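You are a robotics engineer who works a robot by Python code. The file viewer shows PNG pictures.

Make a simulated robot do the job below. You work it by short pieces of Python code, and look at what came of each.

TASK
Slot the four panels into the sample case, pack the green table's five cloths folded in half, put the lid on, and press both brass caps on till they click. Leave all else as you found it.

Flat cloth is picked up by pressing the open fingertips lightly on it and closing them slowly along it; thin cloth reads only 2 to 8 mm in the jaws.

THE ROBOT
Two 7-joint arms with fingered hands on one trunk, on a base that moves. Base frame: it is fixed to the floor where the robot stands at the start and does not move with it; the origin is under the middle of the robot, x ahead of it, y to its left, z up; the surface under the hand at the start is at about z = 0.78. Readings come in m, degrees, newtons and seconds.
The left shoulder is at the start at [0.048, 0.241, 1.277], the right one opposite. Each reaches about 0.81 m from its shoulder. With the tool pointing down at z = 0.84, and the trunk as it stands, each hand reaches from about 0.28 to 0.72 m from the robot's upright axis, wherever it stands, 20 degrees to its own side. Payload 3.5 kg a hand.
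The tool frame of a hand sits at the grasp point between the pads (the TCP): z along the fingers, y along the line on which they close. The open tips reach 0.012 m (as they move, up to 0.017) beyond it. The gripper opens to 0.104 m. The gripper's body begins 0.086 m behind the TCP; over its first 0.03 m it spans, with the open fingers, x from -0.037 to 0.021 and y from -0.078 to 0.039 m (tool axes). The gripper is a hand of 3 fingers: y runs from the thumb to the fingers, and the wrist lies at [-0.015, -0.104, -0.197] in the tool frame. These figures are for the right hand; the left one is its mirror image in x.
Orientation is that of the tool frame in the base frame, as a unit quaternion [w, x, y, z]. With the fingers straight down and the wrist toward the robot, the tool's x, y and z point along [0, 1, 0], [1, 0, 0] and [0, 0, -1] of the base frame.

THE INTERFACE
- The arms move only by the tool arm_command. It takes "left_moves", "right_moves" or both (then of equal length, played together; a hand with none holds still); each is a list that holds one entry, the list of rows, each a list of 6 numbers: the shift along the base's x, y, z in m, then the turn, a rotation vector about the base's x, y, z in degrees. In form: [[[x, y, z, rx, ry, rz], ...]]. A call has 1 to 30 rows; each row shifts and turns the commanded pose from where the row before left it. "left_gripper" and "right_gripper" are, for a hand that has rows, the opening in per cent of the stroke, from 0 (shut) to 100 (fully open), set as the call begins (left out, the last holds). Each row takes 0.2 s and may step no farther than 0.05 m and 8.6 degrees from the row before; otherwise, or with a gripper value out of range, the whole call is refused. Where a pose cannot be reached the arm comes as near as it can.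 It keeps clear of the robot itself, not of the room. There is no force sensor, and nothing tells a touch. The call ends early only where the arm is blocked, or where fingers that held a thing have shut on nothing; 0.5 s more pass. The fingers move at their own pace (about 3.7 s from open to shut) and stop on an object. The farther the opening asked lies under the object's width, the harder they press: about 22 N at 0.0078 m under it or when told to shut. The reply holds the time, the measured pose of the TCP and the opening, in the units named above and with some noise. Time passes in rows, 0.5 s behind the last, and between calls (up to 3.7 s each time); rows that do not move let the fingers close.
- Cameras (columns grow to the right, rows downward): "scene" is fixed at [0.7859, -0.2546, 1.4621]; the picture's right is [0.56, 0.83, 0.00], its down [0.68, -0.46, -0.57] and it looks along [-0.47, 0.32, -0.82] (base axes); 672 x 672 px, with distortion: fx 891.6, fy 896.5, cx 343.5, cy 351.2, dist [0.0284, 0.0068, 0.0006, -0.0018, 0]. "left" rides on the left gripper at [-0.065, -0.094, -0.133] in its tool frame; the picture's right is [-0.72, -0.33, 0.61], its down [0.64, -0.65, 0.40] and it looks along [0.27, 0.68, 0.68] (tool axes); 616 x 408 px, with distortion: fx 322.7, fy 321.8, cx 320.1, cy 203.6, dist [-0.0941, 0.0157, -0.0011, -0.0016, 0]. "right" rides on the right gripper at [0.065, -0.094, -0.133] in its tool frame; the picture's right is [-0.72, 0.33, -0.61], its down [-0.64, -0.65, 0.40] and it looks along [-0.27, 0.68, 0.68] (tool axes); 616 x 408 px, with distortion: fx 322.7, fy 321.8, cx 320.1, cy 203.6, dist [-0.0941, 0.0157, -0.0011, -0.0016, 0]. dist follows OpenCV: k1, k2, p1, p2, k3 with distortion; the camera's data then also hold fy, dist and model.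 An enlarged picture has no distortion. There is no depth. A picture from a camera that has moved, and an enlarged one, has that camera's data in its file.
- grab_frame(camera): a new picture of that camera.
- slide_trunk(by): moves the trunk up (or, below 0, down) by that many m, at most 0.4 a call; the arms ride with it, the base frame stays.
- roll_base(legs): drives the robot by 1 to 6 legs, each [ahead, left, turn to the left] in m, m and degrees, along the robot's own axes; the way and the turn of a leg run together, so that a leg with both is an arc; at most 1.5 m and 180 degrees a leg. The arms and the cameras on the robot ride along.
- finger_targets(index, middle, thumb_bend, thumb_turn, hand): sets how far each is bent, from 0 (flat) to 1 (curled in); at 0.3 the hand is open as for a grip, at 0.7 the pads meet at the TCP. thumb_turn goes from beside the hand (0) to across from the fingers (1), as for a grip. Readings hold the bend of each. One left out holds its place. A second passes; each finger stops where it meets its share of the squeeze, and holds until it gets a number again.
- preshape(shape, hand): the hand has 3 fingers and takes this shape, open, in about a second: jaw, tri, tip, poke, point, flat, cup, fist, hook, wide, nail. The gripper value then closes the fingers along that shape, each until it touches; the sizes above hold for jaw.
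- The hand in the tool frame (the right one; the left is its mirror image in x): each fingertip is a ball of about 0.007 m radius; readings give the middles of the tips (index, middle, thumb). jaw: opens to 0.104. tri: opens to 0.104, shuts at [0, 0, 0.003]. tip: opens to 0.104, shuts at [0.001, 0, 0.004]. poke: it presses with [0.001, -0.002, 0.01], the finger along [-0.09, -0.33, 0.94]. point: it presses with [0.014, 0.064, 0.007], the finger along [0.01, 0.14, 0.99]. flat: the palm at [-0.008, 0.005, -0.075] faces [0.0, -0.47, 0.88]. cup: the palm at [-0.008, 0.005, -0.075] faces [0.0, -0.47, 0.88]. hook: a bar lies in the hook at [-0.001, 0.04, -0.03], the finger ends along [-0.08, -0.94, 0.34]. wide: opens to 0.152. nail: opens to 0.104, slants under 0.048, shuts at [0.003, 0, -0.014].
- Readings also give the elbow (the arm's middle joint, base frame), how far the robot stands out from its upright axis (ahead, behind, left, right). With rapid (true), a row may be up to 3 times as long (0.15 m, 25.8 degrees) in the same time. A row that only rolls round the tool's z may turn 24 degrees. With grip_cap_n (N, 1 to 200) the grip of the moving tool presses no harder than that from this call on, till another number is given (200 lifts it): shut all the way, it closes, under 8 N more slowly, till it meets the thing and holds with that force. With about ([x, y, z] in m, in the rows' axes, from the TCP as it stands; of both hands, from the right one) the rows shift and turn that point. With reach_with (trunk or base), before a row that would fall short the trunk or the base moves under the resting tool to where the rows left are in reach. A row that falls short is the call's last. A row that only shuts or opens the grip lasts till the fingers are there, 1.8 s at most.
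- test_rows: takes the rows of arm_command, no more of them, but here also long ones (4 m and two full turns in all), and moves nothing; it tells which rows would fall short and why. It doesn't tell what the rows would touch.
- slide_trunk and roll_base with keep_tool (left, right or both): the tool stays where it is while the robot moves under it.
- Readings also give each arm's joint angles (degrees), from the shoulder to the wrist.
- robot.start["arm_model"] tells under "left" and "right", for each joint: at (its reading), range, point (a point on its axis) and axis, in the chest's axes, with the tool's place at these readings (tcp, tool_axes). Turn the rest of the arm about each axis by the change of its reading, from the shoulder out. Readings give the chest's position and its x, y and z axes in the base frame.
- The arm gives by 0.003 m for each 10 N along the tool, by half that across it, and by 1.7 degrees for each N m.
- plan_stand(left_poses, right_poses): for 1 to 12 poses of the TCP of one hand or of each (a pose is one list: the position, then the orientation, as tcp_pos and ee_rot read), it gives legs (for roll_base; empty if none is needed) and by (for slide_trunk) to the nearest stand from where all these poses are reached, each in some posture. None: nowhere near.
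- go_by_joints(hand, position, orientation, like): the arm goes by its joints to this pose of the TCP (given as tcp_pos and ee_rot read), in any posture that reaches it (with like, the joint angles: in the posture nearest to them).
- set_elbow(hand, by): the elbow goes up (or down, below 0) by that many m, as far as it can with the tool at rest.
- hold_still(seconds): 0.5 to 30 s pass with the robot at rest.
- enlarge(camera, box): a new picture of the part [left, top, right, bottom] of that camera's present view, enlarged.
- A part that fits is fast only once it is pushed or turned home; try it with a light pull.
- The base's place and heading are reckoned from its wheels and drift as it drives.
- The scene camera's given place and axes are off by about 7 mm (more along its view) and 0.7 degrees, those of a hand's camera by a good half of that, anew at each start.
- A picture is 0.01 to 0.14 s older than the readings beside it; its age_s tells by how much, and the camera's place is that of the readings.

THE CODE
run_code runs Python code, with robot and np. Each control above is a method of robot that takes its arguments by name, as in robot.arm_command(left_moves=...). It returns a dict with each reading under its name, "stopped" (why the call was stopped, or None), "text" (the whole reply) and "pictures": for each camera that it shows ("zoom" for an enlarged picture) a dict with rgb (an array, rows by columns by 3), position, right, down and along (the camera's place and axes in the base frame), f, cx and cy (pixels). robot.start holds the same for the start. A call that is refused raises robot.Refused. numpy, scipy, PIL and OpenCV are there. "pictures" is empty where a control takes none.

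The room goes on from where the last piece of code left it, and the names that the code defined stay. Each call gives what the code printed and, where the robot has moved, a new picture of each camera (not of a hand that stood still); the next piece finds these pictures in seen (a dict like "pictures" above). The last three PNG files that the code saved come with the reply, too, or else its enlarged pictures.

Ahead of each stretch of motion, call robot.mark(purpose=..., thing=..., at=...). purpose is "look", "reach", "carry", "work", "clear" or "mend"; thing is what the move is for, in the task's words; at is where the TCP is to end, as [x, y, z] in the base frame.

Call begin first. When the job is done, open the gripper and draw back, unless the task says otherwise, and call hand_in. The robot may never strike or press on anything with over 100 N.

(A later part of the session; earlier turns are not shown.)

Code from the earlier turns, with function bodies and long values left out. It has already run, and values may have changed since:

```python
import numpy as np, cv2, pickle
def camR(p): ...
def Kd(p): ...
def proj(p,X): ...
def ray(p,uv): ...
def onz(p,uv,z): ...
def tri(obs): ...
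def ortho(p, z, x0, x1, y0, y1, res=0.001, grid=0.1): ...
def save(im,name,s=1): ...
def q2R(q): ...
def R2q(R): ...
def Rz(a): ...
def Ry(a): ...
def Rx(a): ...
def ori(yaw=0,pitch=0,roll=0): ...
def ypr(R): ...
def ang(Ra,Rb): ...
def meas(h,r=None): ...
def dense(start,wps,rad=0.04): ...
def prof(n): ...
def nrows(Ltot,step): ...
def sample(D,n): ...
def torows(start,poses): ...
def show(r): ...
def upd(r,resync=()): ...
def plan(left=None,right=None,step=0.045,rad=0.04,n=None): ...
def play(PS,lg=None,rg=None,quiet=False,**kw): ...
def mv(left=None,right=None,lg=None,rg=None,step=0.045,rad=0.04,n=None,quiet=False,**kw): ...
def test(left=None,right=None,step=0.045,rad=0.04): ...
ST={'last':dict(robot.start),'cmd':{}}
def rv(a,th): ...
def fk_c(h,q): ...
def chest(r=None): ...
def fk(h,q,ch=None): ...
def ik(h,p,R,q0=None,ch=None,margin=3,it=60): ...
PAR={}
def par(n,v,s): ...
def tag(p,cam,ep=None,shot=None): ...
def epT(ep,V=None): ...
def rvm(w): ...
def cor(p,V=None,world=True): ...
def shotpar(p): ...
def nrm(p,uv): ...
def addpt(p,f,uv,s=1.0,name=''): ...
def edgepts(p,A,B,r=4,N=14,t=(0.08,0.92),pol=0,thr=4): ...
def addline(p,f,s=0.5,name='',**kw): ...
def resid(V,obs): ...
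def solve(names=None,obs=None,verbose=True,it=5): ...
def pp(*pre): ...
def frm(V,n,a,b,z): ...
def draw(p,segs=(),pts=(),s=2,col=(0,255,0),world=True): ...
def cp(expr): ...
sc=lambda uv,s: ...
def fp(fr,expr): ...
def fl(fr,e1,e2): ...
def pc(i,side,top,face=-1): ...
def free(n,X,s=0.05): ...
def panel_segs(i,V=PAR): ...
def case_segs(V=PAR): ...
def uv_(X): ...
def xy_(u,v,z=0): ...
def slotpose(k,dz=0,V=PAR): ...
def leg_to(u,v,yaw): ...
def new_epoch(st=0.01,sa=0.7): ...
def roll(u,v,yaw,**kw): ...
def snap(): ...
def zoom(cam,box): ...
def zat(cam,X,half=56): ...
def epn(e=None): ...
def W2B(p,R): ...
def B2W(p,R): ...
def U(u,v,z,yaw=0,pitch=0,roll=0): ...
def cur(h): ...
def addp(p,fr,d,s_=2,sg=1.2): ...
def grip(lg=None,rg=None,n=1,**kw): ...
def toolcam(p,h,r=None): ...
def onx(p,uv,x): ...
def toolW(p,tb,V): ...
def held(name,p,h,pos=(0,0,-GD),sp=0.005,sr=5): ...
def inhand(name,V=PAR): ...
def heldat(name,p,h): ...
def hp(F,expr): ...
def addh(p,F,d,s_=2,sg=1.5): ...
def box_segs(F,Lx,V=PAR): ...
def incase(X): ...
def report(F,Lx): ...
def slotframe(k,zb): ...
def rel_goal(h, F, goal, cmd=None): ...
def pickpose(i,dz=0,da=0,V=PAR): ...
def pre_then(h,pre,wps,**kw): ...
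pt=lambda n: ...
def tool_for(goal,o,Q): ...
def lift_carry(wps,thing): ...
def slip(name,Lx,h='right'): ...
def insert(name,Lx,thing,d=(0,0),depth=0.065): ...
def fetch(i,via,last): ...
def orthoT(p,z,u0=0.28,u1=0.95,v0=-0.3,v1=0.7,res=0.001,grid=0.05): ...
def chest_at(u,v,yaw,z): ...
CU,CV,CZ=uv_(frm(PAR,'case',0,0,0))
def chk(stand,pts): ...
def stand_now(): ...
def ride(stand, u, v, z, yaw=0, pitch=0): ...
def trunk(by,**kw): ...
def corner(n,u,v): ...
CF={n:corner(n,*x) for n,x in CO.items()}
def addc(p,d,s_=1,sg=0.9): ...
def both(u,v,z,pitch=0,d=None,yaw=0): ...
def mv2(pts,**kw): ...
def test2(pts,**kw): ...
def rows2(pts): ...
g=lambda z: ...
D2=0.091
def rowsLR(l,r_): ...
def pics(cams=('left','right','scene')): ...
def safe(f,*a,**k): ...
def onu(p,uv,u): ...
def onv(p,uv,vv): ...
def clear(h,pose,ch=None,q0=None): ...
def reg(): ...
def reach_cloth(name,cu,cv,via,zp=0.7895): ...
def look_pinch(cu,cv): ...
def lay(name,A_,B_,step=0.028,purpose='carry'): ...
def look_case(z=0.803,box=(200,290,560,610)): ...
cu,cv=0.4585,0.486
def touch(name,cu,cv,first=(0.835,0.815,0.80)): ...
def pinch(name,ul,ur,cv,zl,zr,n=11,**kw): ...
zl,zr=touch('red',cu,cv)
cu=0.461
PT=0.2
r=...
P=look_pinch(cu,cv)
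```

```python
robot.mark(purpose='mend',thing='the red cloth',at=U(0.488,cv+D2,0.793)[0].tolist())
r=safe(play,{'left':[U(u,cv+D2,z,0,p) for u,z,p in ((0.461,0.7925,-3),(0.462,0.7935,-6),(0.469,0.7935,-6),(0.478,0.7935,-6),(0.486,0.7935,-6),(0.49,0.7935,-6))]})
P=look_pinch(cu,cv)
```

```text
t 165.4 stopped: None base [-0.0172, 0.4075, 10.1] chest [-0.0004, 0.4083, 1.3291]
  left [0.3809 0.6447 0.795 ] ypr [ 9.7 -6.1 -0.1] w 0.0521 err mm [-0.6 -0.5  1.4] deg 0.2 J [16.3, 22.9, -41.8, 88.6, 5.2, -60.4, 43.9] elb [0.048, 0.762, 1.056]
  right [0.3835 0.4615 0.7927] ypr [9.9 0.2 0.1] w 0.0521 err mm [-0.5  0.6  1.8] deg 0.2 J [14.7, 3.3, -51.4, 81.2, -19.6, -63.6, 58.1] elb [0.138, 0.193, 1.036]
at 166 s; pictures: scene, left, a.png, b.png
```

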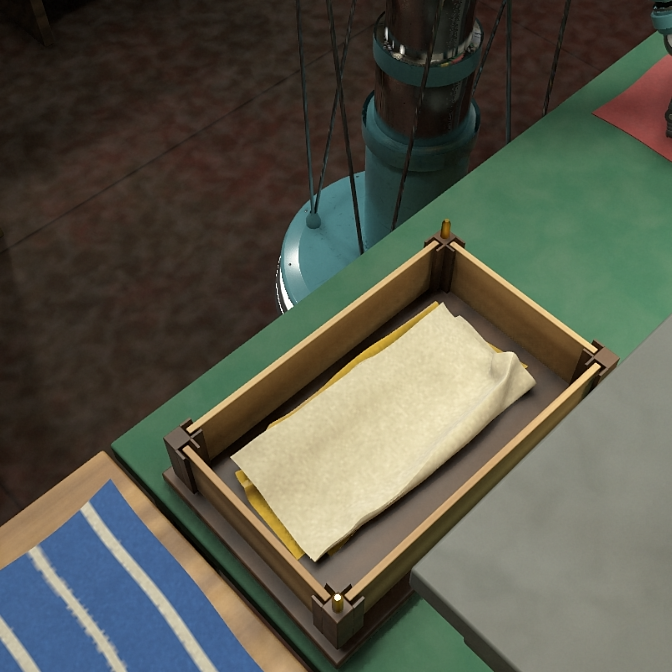

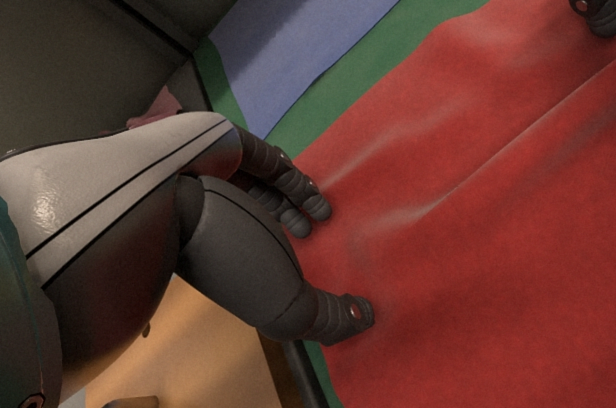

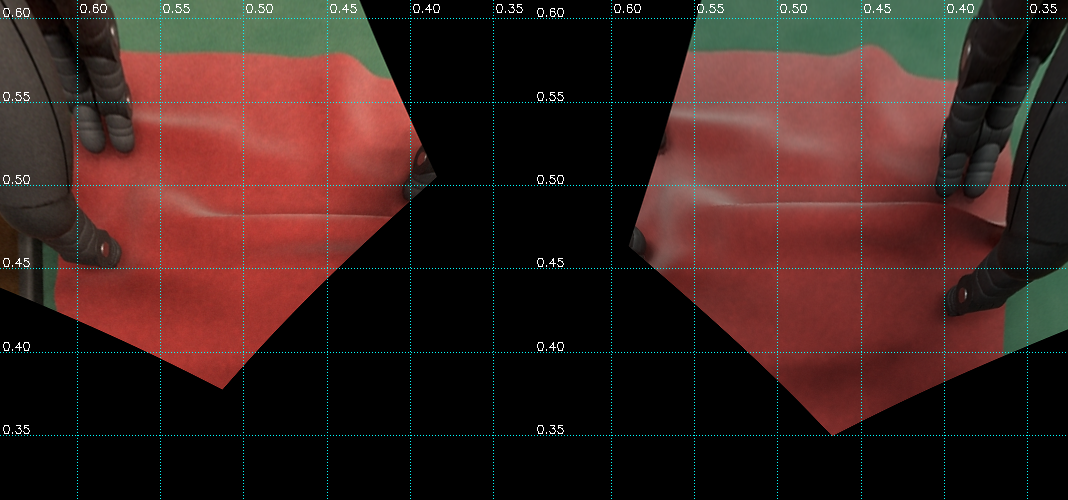

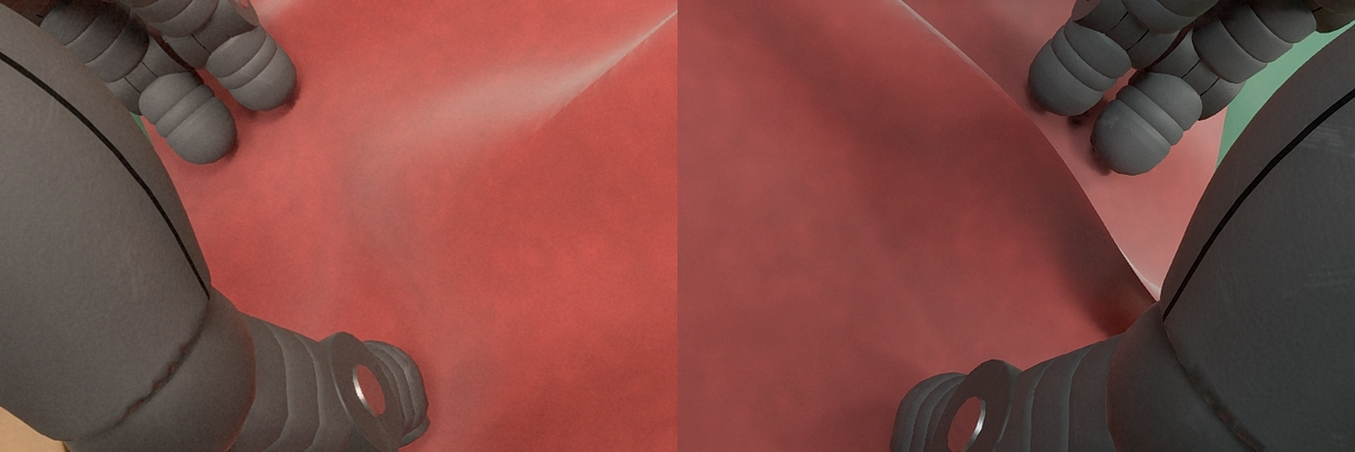

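```python
robot.mark(purpose='mend',thing='the red cloth',at=U(0.466,cv+D2,0.79)[0].tolist())
r=safe(play,{'left':[U(u,cv+D2,z,0,p) for u,z,p in ((0.49,0.80,-5),(0.483,0.804,-3),(0.472,0.803,-1),(0.466,0.799,0.2),(0.466,0.7935,0.2),(0.466,0.7898,0.2))]},lg=58)
print(ST['last']['left_bend'],ST['last']['right_bend'])
def ft(h,f,t):
    r=robot.finger_targets(index=f,middle=f,thumb_bend=t,hand=h); upd(r); p=meas(h)[0]
    print(h,'t',r['clock'],r['stopped'],'w',r[h+'_width'],r[h+'_bend'],r[h+'_fingertips'],'ez %.1f'%((p[2]-ST['cmd'][h][0][2])*1000)); return r
robot.mark(purpose='work',thing='the red cloth',at=ST['cmd']['right'][0].tolist())
ft('left',0.60,0.60); ft('right',0.60,0.61); P=look_pinch(cu,cv)
```

```text
t 167.0 stopped: None base [-0.0172, 0.4075, 10.1] chest [-0.0002, 0.4085, 1.3292]
  left [0.3582 0.6408 0.7917] ypr [ 9.7  0.4 -0.1] w 0.0598 err mm [ 0.4 -0.3  1.8] deg 0.3 J [8.5, 24.6, -41.2, 94.6, -5.5, -55.6, 49.8] elb [0.009, 0.764, 1.05]
  right [0.384  0.4615 0.7928] ypr [9.8 0.3 0.1] w 0.0521 err mm [0.  0.6 1.9] deg 0.2 J [14.7, 3.3, -51.4, 81.2, -19.7, -63.6, 58.2] elb [0.138, 0.193, 1.036]
[0.47, 0.47, 0.48, 1.0] [0.5, 0.5, 0.5, 1.0]
left t 168.2 None w 0.0301 [0.6, 0.6, 0.58, 1.0] [[-0.0062, 0.0204, 0.0047], [0.0116, 0.0213, 0.0045], [-0.0011, -0.0253, 0.0023]] ez 2.2
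right t 169.4 None w 0.031 [0.6, 0.6, 0.59, 1.0] [[0.0054, 0.02, 0.0033], [-0.012, 0.02, 0.0044], [0.0005, -0.026, 0.0044]] ez 2.3
at 169 s; pictures: scene, right, left, a.png, b.png
```

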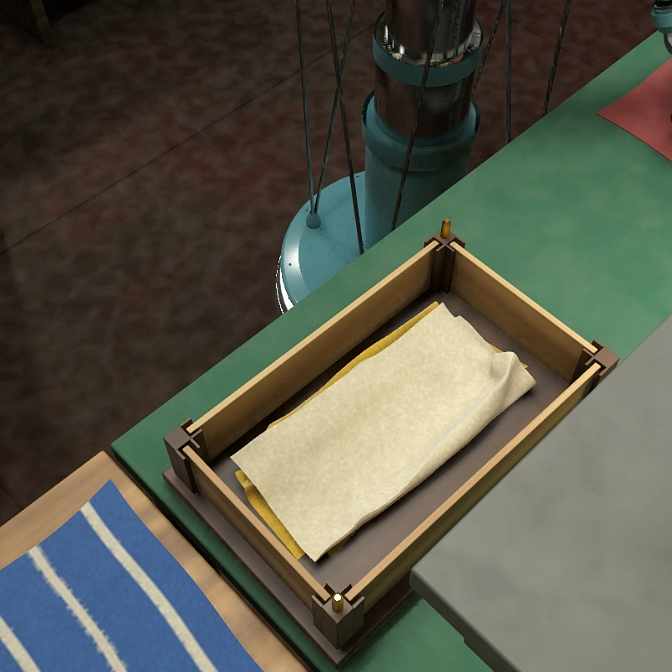

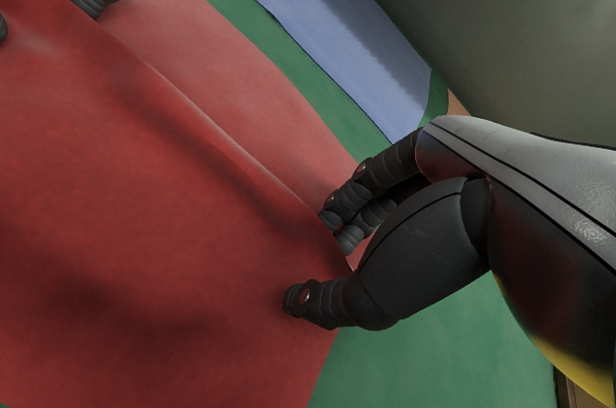

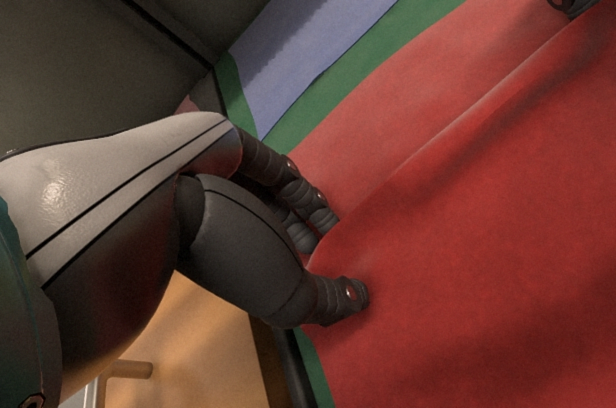

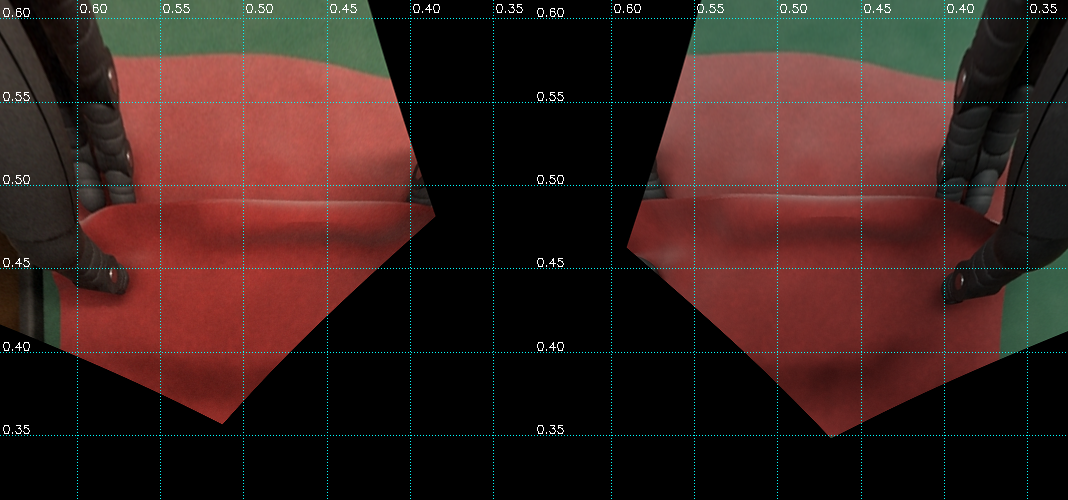

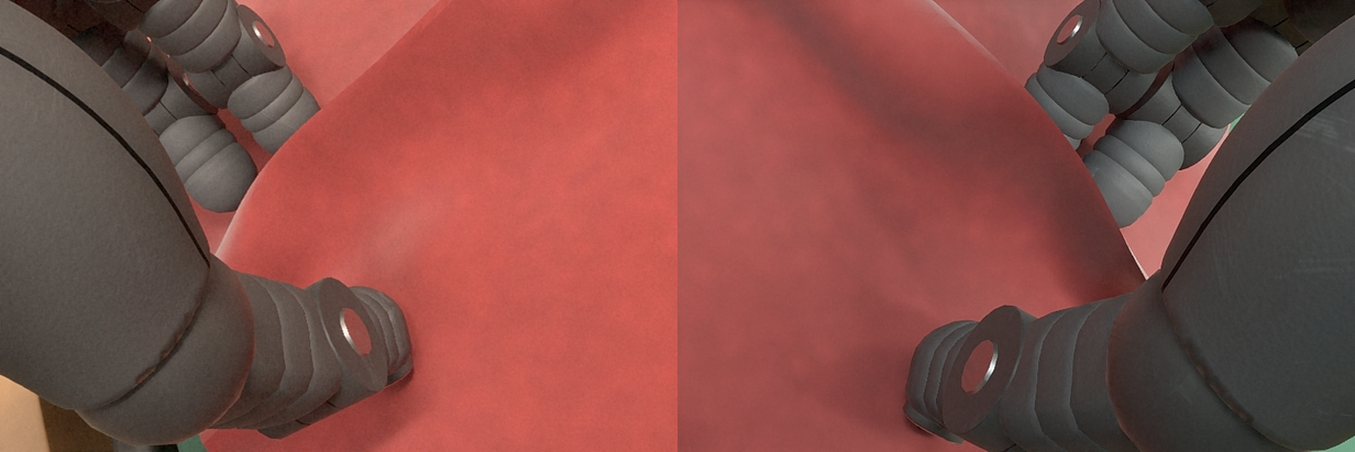

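```python
import inspect
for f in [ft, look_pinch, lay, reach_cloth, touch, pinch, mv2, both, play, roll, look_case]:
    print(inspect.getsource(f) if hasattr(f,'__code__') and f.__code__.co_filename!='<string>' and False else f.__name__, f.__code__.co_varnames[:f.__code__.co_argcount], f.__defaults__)
print(ST.keys())
print(cur('left'), cur('right'))
```

```text
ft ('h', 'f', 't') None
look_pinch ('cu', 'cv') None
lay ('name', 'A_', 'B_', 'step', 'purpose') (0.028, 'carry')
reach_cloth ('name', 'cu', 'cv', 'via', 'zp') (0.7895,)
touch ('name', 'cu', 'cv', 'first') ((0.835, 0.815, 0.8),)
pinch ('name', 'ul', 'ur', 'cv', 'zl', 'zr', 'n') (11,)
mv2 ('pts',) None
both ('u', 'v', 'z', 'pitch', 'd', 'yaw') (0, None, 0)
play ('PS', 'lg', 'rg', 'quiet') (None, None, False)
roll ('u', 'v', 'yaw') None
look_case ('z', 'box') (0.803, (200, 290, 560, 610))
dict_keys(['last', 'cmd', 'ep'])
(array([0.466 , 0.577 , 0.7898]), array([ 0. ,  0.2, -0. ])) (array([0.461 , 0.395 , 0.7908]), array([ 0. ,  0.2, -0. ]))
at 169 s; pictures: none, as the robot has not moved
```

```python
robot.mark(purpose='work',thing='red cloth: pinch the midline',at=list(map(float,xy_(0.466,0.577,0.79))))
ft('left',0.73,0.72); ft('right',0.73,0.72)
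print(meas('left'),meas('right'))
look_pinch(0.47,0.486)
```

```text
left t 170.3 None w 0.0012 [0.72, 0.73, 0.69, 1.0] [[-0.0052, 0.0024, 0.001], [0.0092, 0.0014, -0.0009], [-0.0029, -0.0132, 0.0034]] ez 2.7
right t 171.3 None w 0.0006 [0.71, 0.72, 0.69, 1.0] [[0.0063, 0.0056, 0.0022], [-0.0101, 0.0017, 0.0001], [0.0021, -0.0112, 0.0037]] ez 2.3
(array([0.357 , 0.6403, 0.7925]), array([[-0.1677,  0.9858,  0.0031],
       [ 0.9858,  0.1677, -0.0026],
       [-0.0031,  0.0026, -1.    ]])) (array([0.3831, 0.4614, 0.7932]), array([[-0.1705,  0.9854,  0.0026],
       [ 0.9854,  0.1705,  0.0031],
       [ 0.0026,  0.0031, -1.    ]]))
at 171 s; pictures: scene, right, left, a.png, b.png
```

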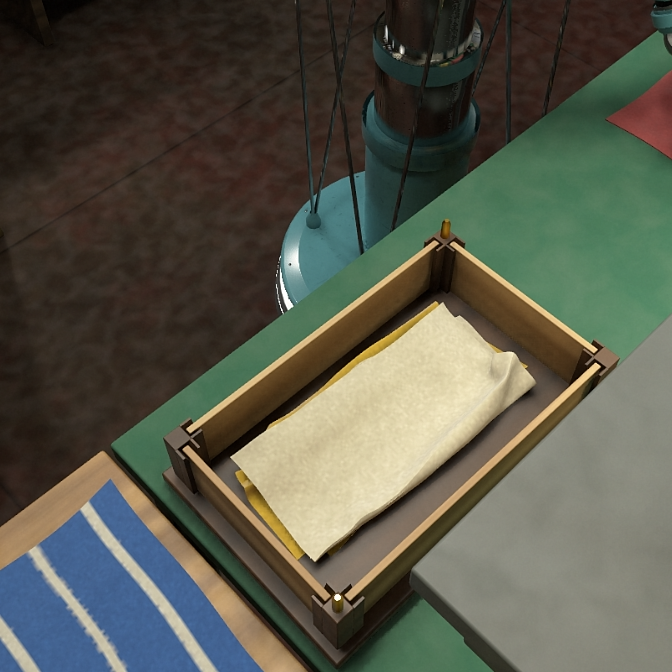

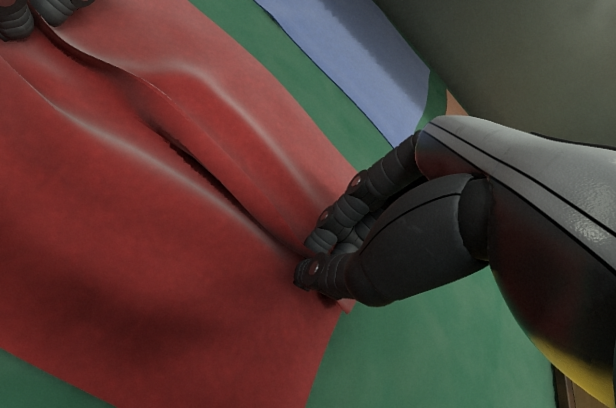

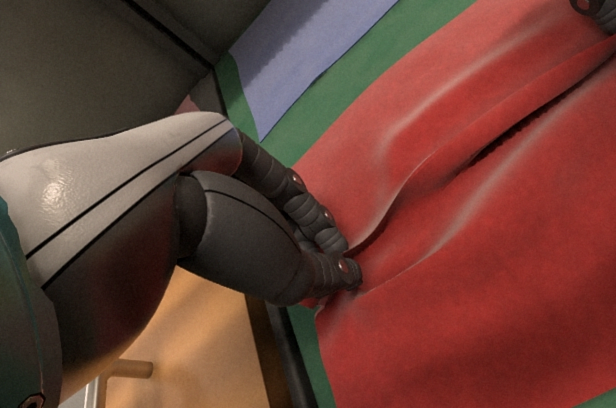

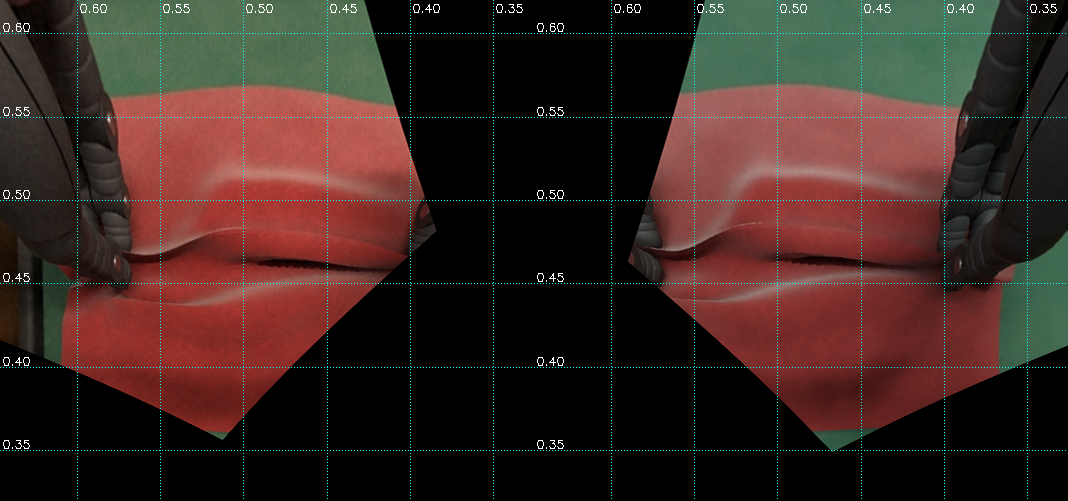

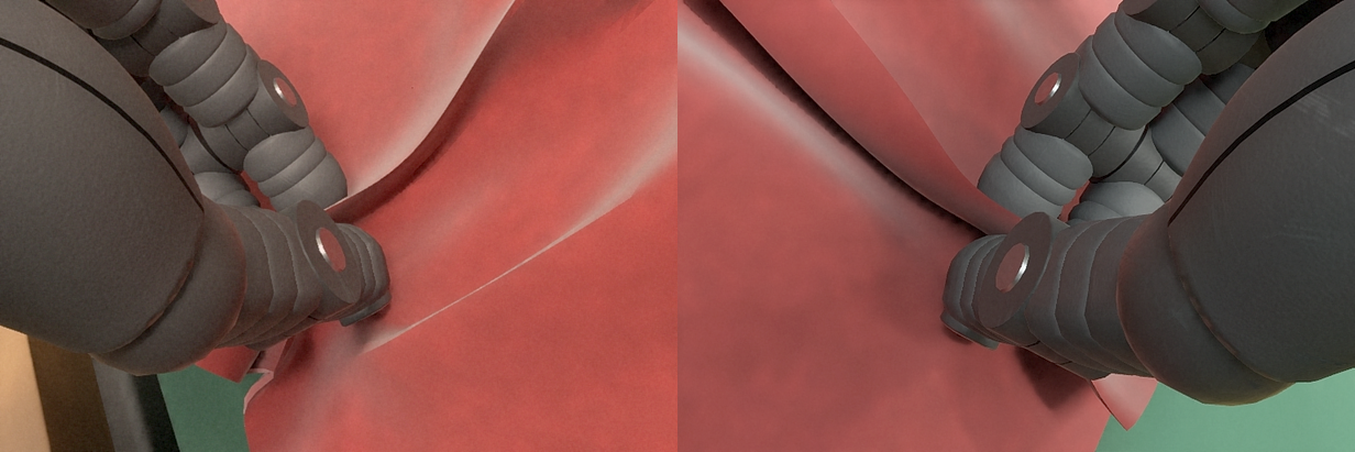

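```python
cv=0.486
robot.mark(purpose='carry',thing='the red cloth',at=list(map(float,xy_(0.495,cv-D2,0.99))))
zs=[0.794,0.80,0.808,0.818,0.832,0.85,0.872,0.897,0.922,0.947,0.968,0.983,0.99]
L=[];R=[]
for i,z in enumerate(zs):
    s=np.clip((z-0.80)/(0.99-0.80),0,1)
    s2=np.clip((z-0.88)/(0.99-0.88),0,1)
    L.append((0.466+(0.495-0.466)*s2,cv+D2,z,0,0.2+5.8*s2))
    R.append((0.461+(0.495-0.461)*(0.15*s+0.85*s2),cv-D2,z,0,0.2+5.8*s2))
PS=rowsLR(L,R)
print({k:len(v) for k,v in PS.items()}, PS['left'][0])
```

```text
{'left': 13, 'right': 13} (array([0.3578, 0.6411, 0.7941]), array([[-0.1707,  0.9853,  0.0034],
       [ 0.9853,  0.1707,  0.0006],
       [ 0.    ,  0.0035, -1.    ]]))
at 171 s; pictures: none, as the robot has not moved
```

```python
safe(play,PS)
print(cur('left'),cur('right'), ST['last']['left_width'],ST['last']['right_width'])
```

```text
t 174.3 stopped: None base [-0.0172, 0.4075, 10.1] chest [0.0003, 0.4087, 1.3291]
  left [0.3867 0.6463 0.9904] ypr [9.7 6.  0.1] w 0.0003 err mm [0.3 0.3 0.3] deg 0.2 J [19.4, 29.6, -35.9, 124.6, 5.5, -86.1, 44.4] elb [0.054, 0.798, 1.075]
  right [0.4172 0.4667 0.9905] ypr [ 9.9  5.9 -0. ] w 0.0 err mm [-0.3  0.   0.4] deg 0.2 J [24.4, 2.5, -47.7, 110.0, -14.0, -93.4, 45.1] elb [0.186, 0.205, 1.054]
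(array([0.495, 0.577, 0.99 ]), array([0., 6., 0.])) (array([0.495, 0.395, 0.99 ]), array([0., 6., 0.])) 0.0003 0.0
at 174 s; pictures: scene, right, left
```

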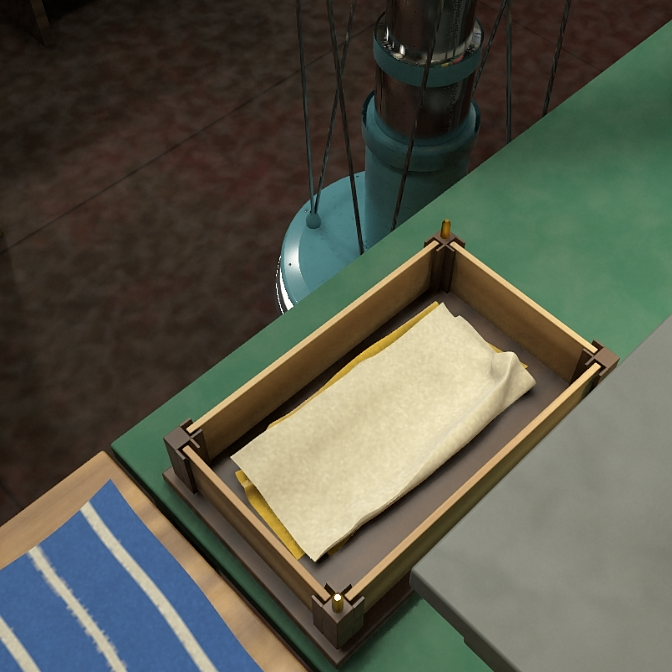

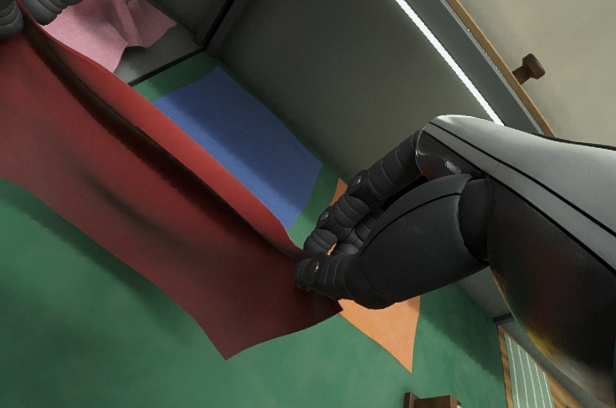

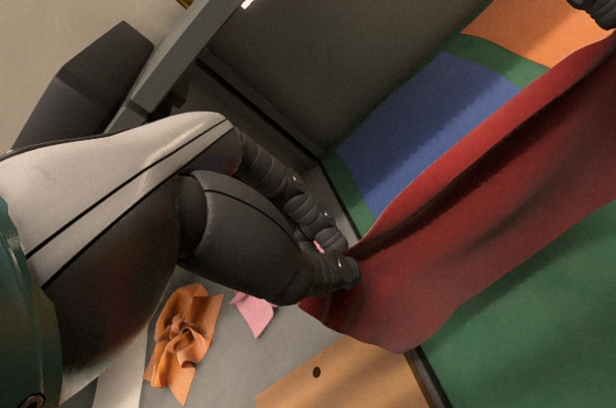

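```python
robot.mark(purpose='carry',thing='the red cloth',at=list(map(float,xy_(0.495,CV-D2,0.99))))
print(stand_now())
roll(0.055,-0.15,0)
print(cur('left'),cur('right'))
```

```text
(np.float64(0.05662177124458326), np.float64(0.4108742919931025), np.float64(0.27042839903776894))
leg [-0.003 -0.561 -0.27 ]
t 177.9 stopped: None base [0.0692, -0.1424, 8.8] chest [0.0878, -0.1376, 1.3291]
  left [0.478  0.0933 0.9899] ypr [8.8 5.9 0.1] w 0.0003 err mm [0. 0. 0.] deg 0.0 J [19.3, 29.7, -35.9, 124.6, 5.5, -86.1, 44.5] elb [0.148, 0.25, 1.075]
  right [ 0.5056 -0.0869  0.9903] ypr [ 8.9  5.8 -0.1] w 0.0 err mm [0. 0. 0.] deg 0.0 J [24.3, 2.5, -47.7, 110.0, -14.0, -93.4, 45.2] elb [0.27, -0.345, 1.054]
[]
base uv [ 0.044  -0.1521  0.    ] -1.0 [0.48, 0.24, 0.45, 0.31]
(array([0.4909, 0.0167, 0.9898]), array([-1.063 ,  5.9445,  0.1136])) (array([ 0.4873, -0.1655,  0.9902]), array([-0.8885,  5.8444, -0.1318]))
at 178 s; pictures: scene, right, left
```

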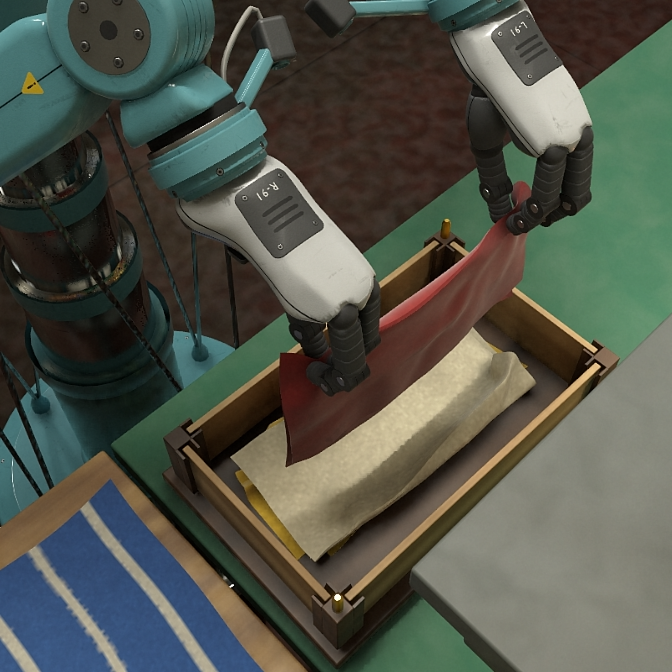

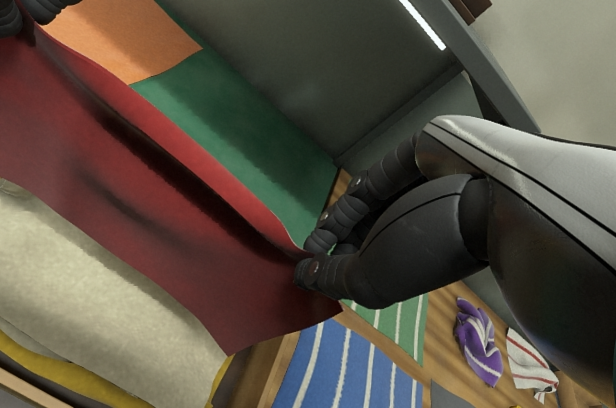

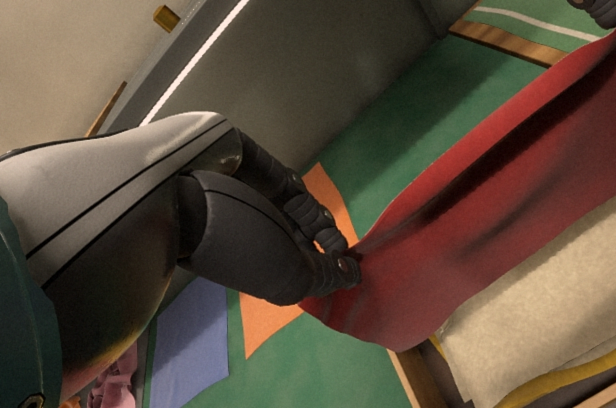

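```python
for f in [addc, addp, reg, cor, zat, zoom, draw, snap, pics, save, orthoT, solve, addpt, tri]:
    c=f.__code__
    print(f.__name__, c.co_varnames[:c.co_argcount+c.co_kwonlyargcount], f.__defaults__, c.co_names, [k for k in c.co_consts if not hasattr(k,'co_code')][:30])
print(CF)
P6=snap()
print(type(P6), list(P6.keys()))
```

```text
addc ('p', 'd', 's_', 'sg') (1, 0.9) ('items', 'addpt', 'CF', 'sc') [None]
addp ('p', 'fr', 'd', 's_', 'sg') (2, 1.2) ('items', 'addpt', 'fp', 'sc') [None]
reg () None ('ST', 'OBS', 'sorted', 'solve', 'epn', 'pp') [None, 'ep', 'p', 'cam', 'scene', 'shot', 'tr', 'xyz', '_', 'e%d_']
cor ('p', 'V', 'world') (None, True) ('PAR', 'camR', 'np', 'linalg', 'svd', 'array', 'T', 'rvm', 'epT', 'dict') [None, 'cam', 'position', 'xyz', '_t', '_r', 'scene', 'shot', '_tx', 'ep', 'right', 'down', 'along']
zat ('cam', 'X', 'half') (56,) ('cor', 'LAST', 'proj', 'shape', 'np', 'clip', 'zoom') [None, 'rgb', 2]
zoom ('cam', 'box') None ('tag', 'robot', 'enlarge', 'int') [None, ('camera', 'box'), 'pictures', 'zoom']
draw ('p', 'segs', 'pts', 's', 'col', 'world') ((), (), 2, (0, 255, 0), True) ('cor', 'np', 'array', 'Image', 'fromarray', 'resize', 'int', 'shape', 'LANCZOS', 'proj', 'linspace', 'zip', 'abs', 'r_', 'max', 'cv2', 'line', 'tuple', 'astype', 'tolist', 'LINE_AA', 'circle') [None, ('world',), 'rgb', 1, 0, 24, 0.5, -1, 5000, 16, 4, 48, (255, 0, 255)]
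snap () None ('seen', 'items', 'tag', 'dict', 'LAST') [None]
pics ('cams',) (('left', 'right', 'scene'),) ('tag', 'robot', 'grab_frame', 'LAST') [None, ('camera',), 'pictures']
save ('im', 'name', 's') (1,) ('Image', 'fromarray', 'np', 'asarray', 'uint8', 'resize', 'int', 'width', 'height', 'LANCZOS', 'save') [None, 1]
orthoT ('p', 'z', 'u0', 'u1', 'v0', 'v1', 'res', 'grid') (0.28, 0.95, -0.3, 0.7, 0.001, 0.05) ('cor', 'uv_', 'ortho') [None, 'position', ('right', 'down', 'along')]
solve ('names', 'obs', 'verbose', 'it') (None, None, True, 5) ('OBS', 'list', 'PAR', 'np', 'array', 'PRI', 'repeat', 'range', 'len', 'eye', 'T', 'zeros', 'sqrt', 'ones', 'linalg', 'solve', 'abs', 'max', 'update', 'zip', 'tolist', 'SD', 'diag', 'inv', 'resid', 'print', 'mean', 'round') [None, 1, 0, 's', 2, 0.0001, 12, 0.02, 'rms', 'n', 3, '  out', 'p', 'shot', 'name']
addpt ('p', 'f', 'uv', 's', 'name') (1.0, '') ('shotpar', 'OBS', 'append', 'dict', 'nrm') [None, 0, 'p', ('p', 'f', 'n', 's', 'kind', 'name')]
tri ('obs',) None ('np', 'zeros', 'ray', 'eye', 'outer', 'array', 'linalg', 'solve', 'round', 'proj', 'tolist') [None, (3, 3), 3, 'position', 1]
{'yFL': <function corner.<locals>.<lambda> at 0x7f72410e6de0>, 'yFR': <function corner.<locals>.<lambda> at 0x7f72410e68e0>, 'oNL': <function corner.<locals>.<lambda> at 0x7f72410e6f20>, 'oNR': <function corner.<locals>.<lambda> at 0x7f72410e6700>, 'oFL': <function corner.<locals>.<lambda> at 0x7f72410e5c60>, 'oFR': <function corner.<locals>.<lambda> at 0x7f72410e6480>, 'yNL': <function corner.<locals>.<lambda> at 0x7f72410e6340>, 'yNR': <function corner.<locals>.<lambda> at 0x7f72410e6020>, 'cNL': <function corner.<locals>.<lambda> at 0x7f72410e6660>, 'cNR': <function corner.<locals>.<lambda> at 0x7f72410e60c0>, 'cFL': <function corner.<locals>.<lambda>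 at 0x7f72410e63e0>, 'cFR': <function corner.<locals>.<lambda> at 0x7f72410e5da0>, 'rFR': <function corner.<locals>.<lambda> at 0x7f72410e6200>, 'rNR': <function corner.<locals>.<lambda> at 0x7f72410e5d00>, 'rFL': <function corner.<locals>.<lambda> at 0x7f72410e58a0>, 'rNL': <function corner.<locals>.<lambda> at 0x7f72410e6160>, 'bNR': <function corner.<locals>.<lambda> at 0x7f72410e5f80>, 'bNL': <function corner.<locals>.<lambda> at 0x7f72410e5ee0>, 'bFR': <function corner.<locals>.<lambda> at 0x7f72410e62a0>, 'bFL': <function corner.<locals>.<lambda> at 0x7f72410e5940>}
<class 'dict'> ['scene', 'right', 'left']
at 178 s; pictures: none, as the robot has not moved
```

```python
from PIL import Image
for k in ['oNL','oNR','oFL','oFR','bNL','bNR','bFL','bFR']:
    X=CF[k](PAR)
    print(k,np.round(uv_(X),4),'L',np.round(proj(cor(P6['left']),X),1),'R',np.round(proj(cor(P6['right']),X),1))
a=draw(P6['left'],case_segs(),[CF[k](PAR) for k in ['oNL','oNR','oFL','oFR','bNL','bNR','bFL','bFR']],2); save(a,'a.png')
a=draw(P6['right'],case_segs(),[CF[k](PAR) for k in ['oNL','oNR','oFL','oFR','bNL','bNR','bFL','bFR']],2); save(a,'b.png')
z=zoom('scene',(230,150,570,490)); save(z['rgb'],'c.png',1.5)
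```

```text
oNL [0.6251 0.3088 0.7829] L [249.1 358.4] R [-10000. -10000.]
oNR [0.6252 0.0585 0.7829] L [375.9 260.4] R [ 84.2 112.1]
oFL [0.8853 0.3052 0.7829] L [236.1 240.2] R [ 85.3 -59.3]
oFR [0.8823 0.0563 0.7829] L [321.7 159.6] R [205.6  51. ]
bNL [0.6235 0.5981 0.7829] L [148.8 433.4] R [-10000. -10000.]
bNR [0.6211 0.3511 0.7829] L [231.9 373.9] R [-10000. -10000.]
bFL [0.877  0.594  0.7829] L [159.6 316.7] R [-10000. -10000.]
bFR [0.877  0.345  0.7829] L [224.4 254.4] R [ 59.8 -78.5]
at 179 s; pictures: a.png, b.png, c.png
```

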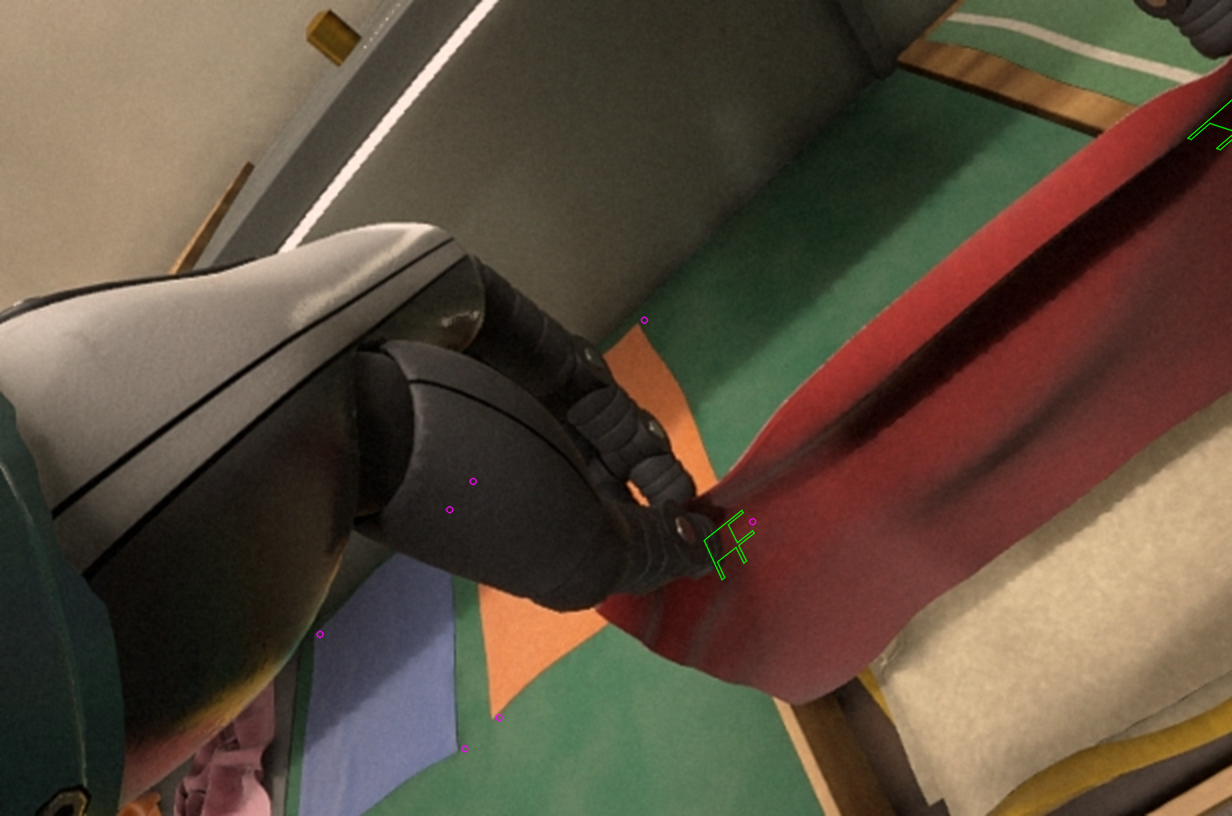

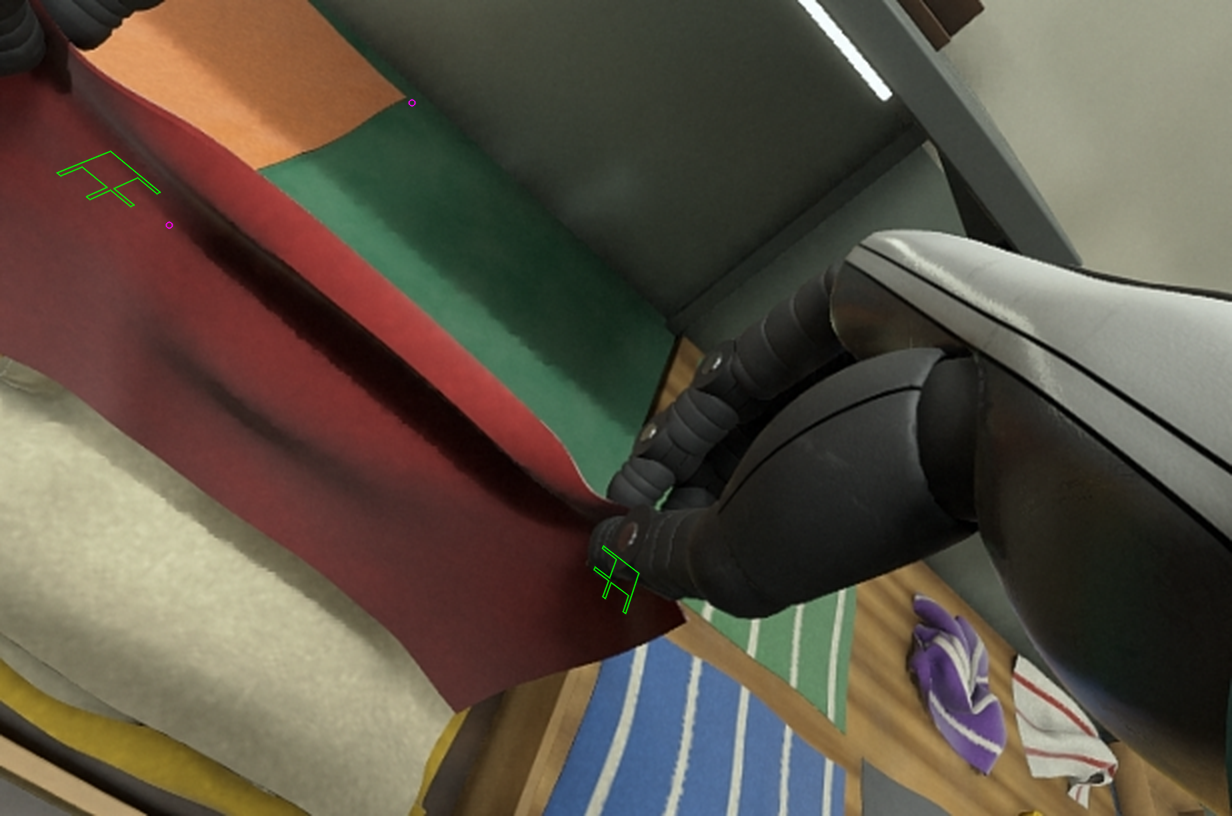

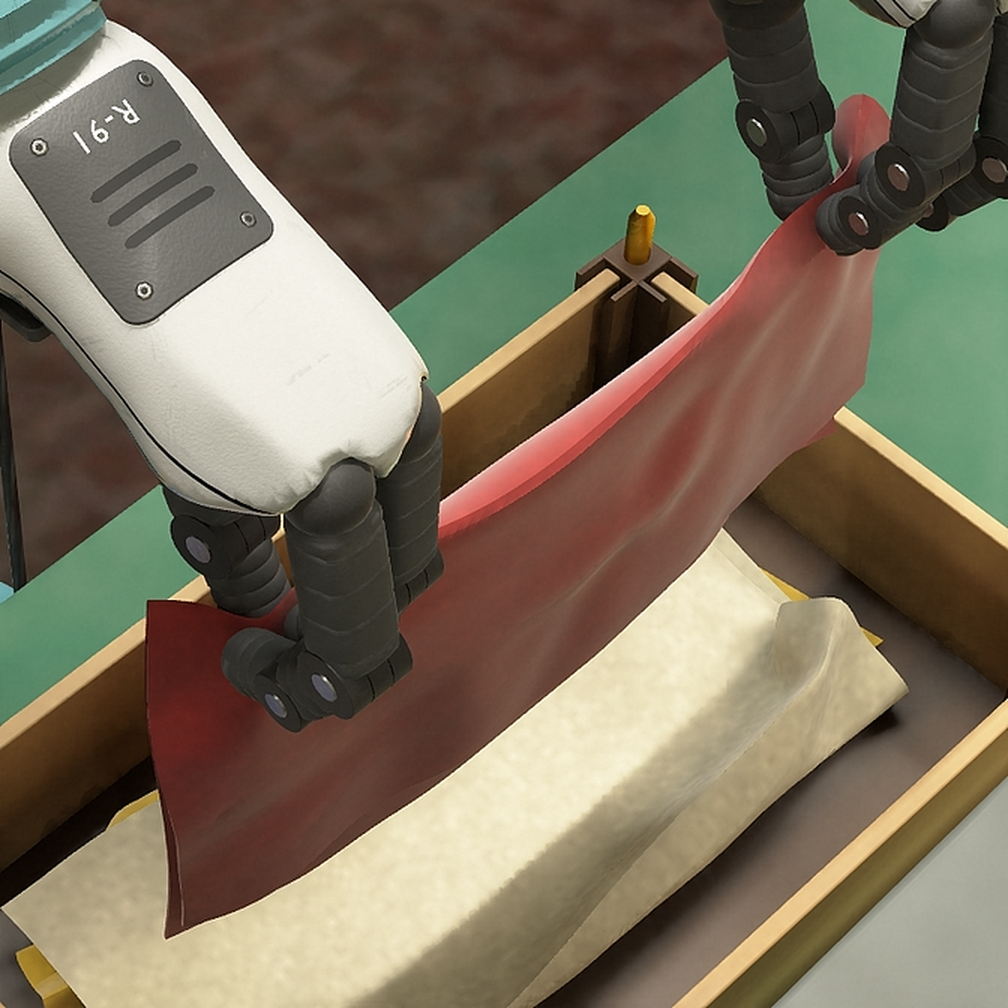

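```python
addc(P6['left'],{'oNL':(492,719),'oFR':(638,323),'bNR':(458,751),'bFL':(315,633)},2,1.0)
addc(P6['right'],{'oFR':(406,97)},2,1.0)
reg()
print(cur('left'),cur('right'),stand_now())
A_=[(0.52,CV,0.988,12),(0.603,CV,0.988,22),(0.603,CV,0.925,15)]
B_=[(0.588,CV,.910,12),(0.565,CV,.898,8),(0.542,CV,.884,4),(0.519,CV,.867,0),(0.498,CV,.850,-3),(0.478,CV,.837,-5),(0.463,CV,.830,-7),(0.453,CV,.827,-8)]
print(test2(A_+B_))
```

```text
rms 0.41 n 5
e6_x=0.0033(0.0018), e6_y=-0.0008(0.0017), e6_z=-0.0001(0.0003), e6_a=0.1601(0.2659)
(array([0.4901, 0.0092, 0.9898]), array([-0.8733,  5.9445,  0.1136])) (array([ 0.4871, -0.1731,  0.9902]), array([-0.6988,  5.8444, -0.1318])) (np.float64(0.04756604832519522), np.float64(-0.15474927784084272), np.float64(-0.8398919262398525))
10 rows: every row is in reach
left fingertips at the last pose, as now bent (base frame): [[0.447, 0.07, 0.826], [0.444, 0.085, 0.828], [0.432, 0.07, 0.825]]
right fingertips at the last pose, as now bent (base frame): [[0.477, -0.098, 0.825], [0.478, -0.114, 0.827], [0.463, -0.105, 0.826]]
True
at 179 s; pictures: scene
```

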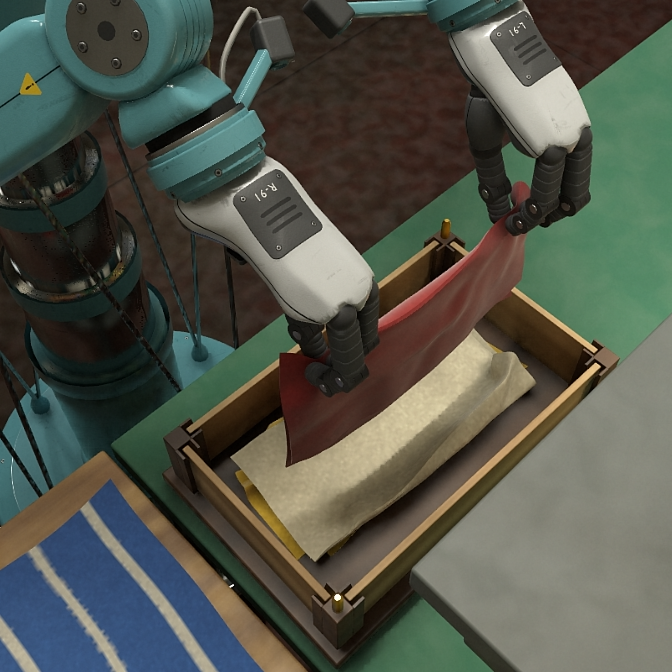

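```python
A_=[(0.505,CV,0.958,8),(0.572,CV,0.938,8)]
B_=[(0.572,CV,.934,8),(0.569,CV,.926,7),(0.559,CV,.913,6),(0.54,CV,.898,4),(0.516,CV,.883,2),(0.492,CV,.867,0),(0.472,CV,.851,-3),(0.458,CV,.837,-5),(0.451,CV,.827,-7)]
assert test2(A_+B_)
lay('red',A_,B_)
look_case(0.808)
```

```text
8 rows: every row is in reach
left fingertips at the last pose, as now bent (base frame): [[0.445, 0.07, 0.826], [0.442, 0.085, 0.828], [0.43, 0.069, 0.825]]
right fingertips at the last pose, as now bent (base frame): [[0.475, -0.099, 0.825], [0.476, -0.115, 0.827], [0.461, -0.105, 0.826]]
t 182.0 stopped: None base [0.0693, -0.1428, 8.8] chest [0.0879, -0.1389, 1.3295]
  left [0.441  0.0735 0.8268] ypr [ 9.6 -7.  -0.1] w 0.0003 err mm [-0.5 -1.4 -0.3] deg 0.1 J [12.0, 24.5, -41.2, 101.3, 3.3, -70.0, 46.3] elb [0.12, 0.218, 1.053]
  right [ 0.4718 -0.1056  0.8277] ypr [ 9.6 -7.2  0.1] w 0.0 err mm [-0.2 -1.1  0.6] deg 0.2 J [16.6, 4.4, -47.2, 89.0, -8.8, -74.6, 48.3] elb [0.234, -0.362, 1.039]
at 182 s; pictures: scene, right, left, a.png, b.png
```

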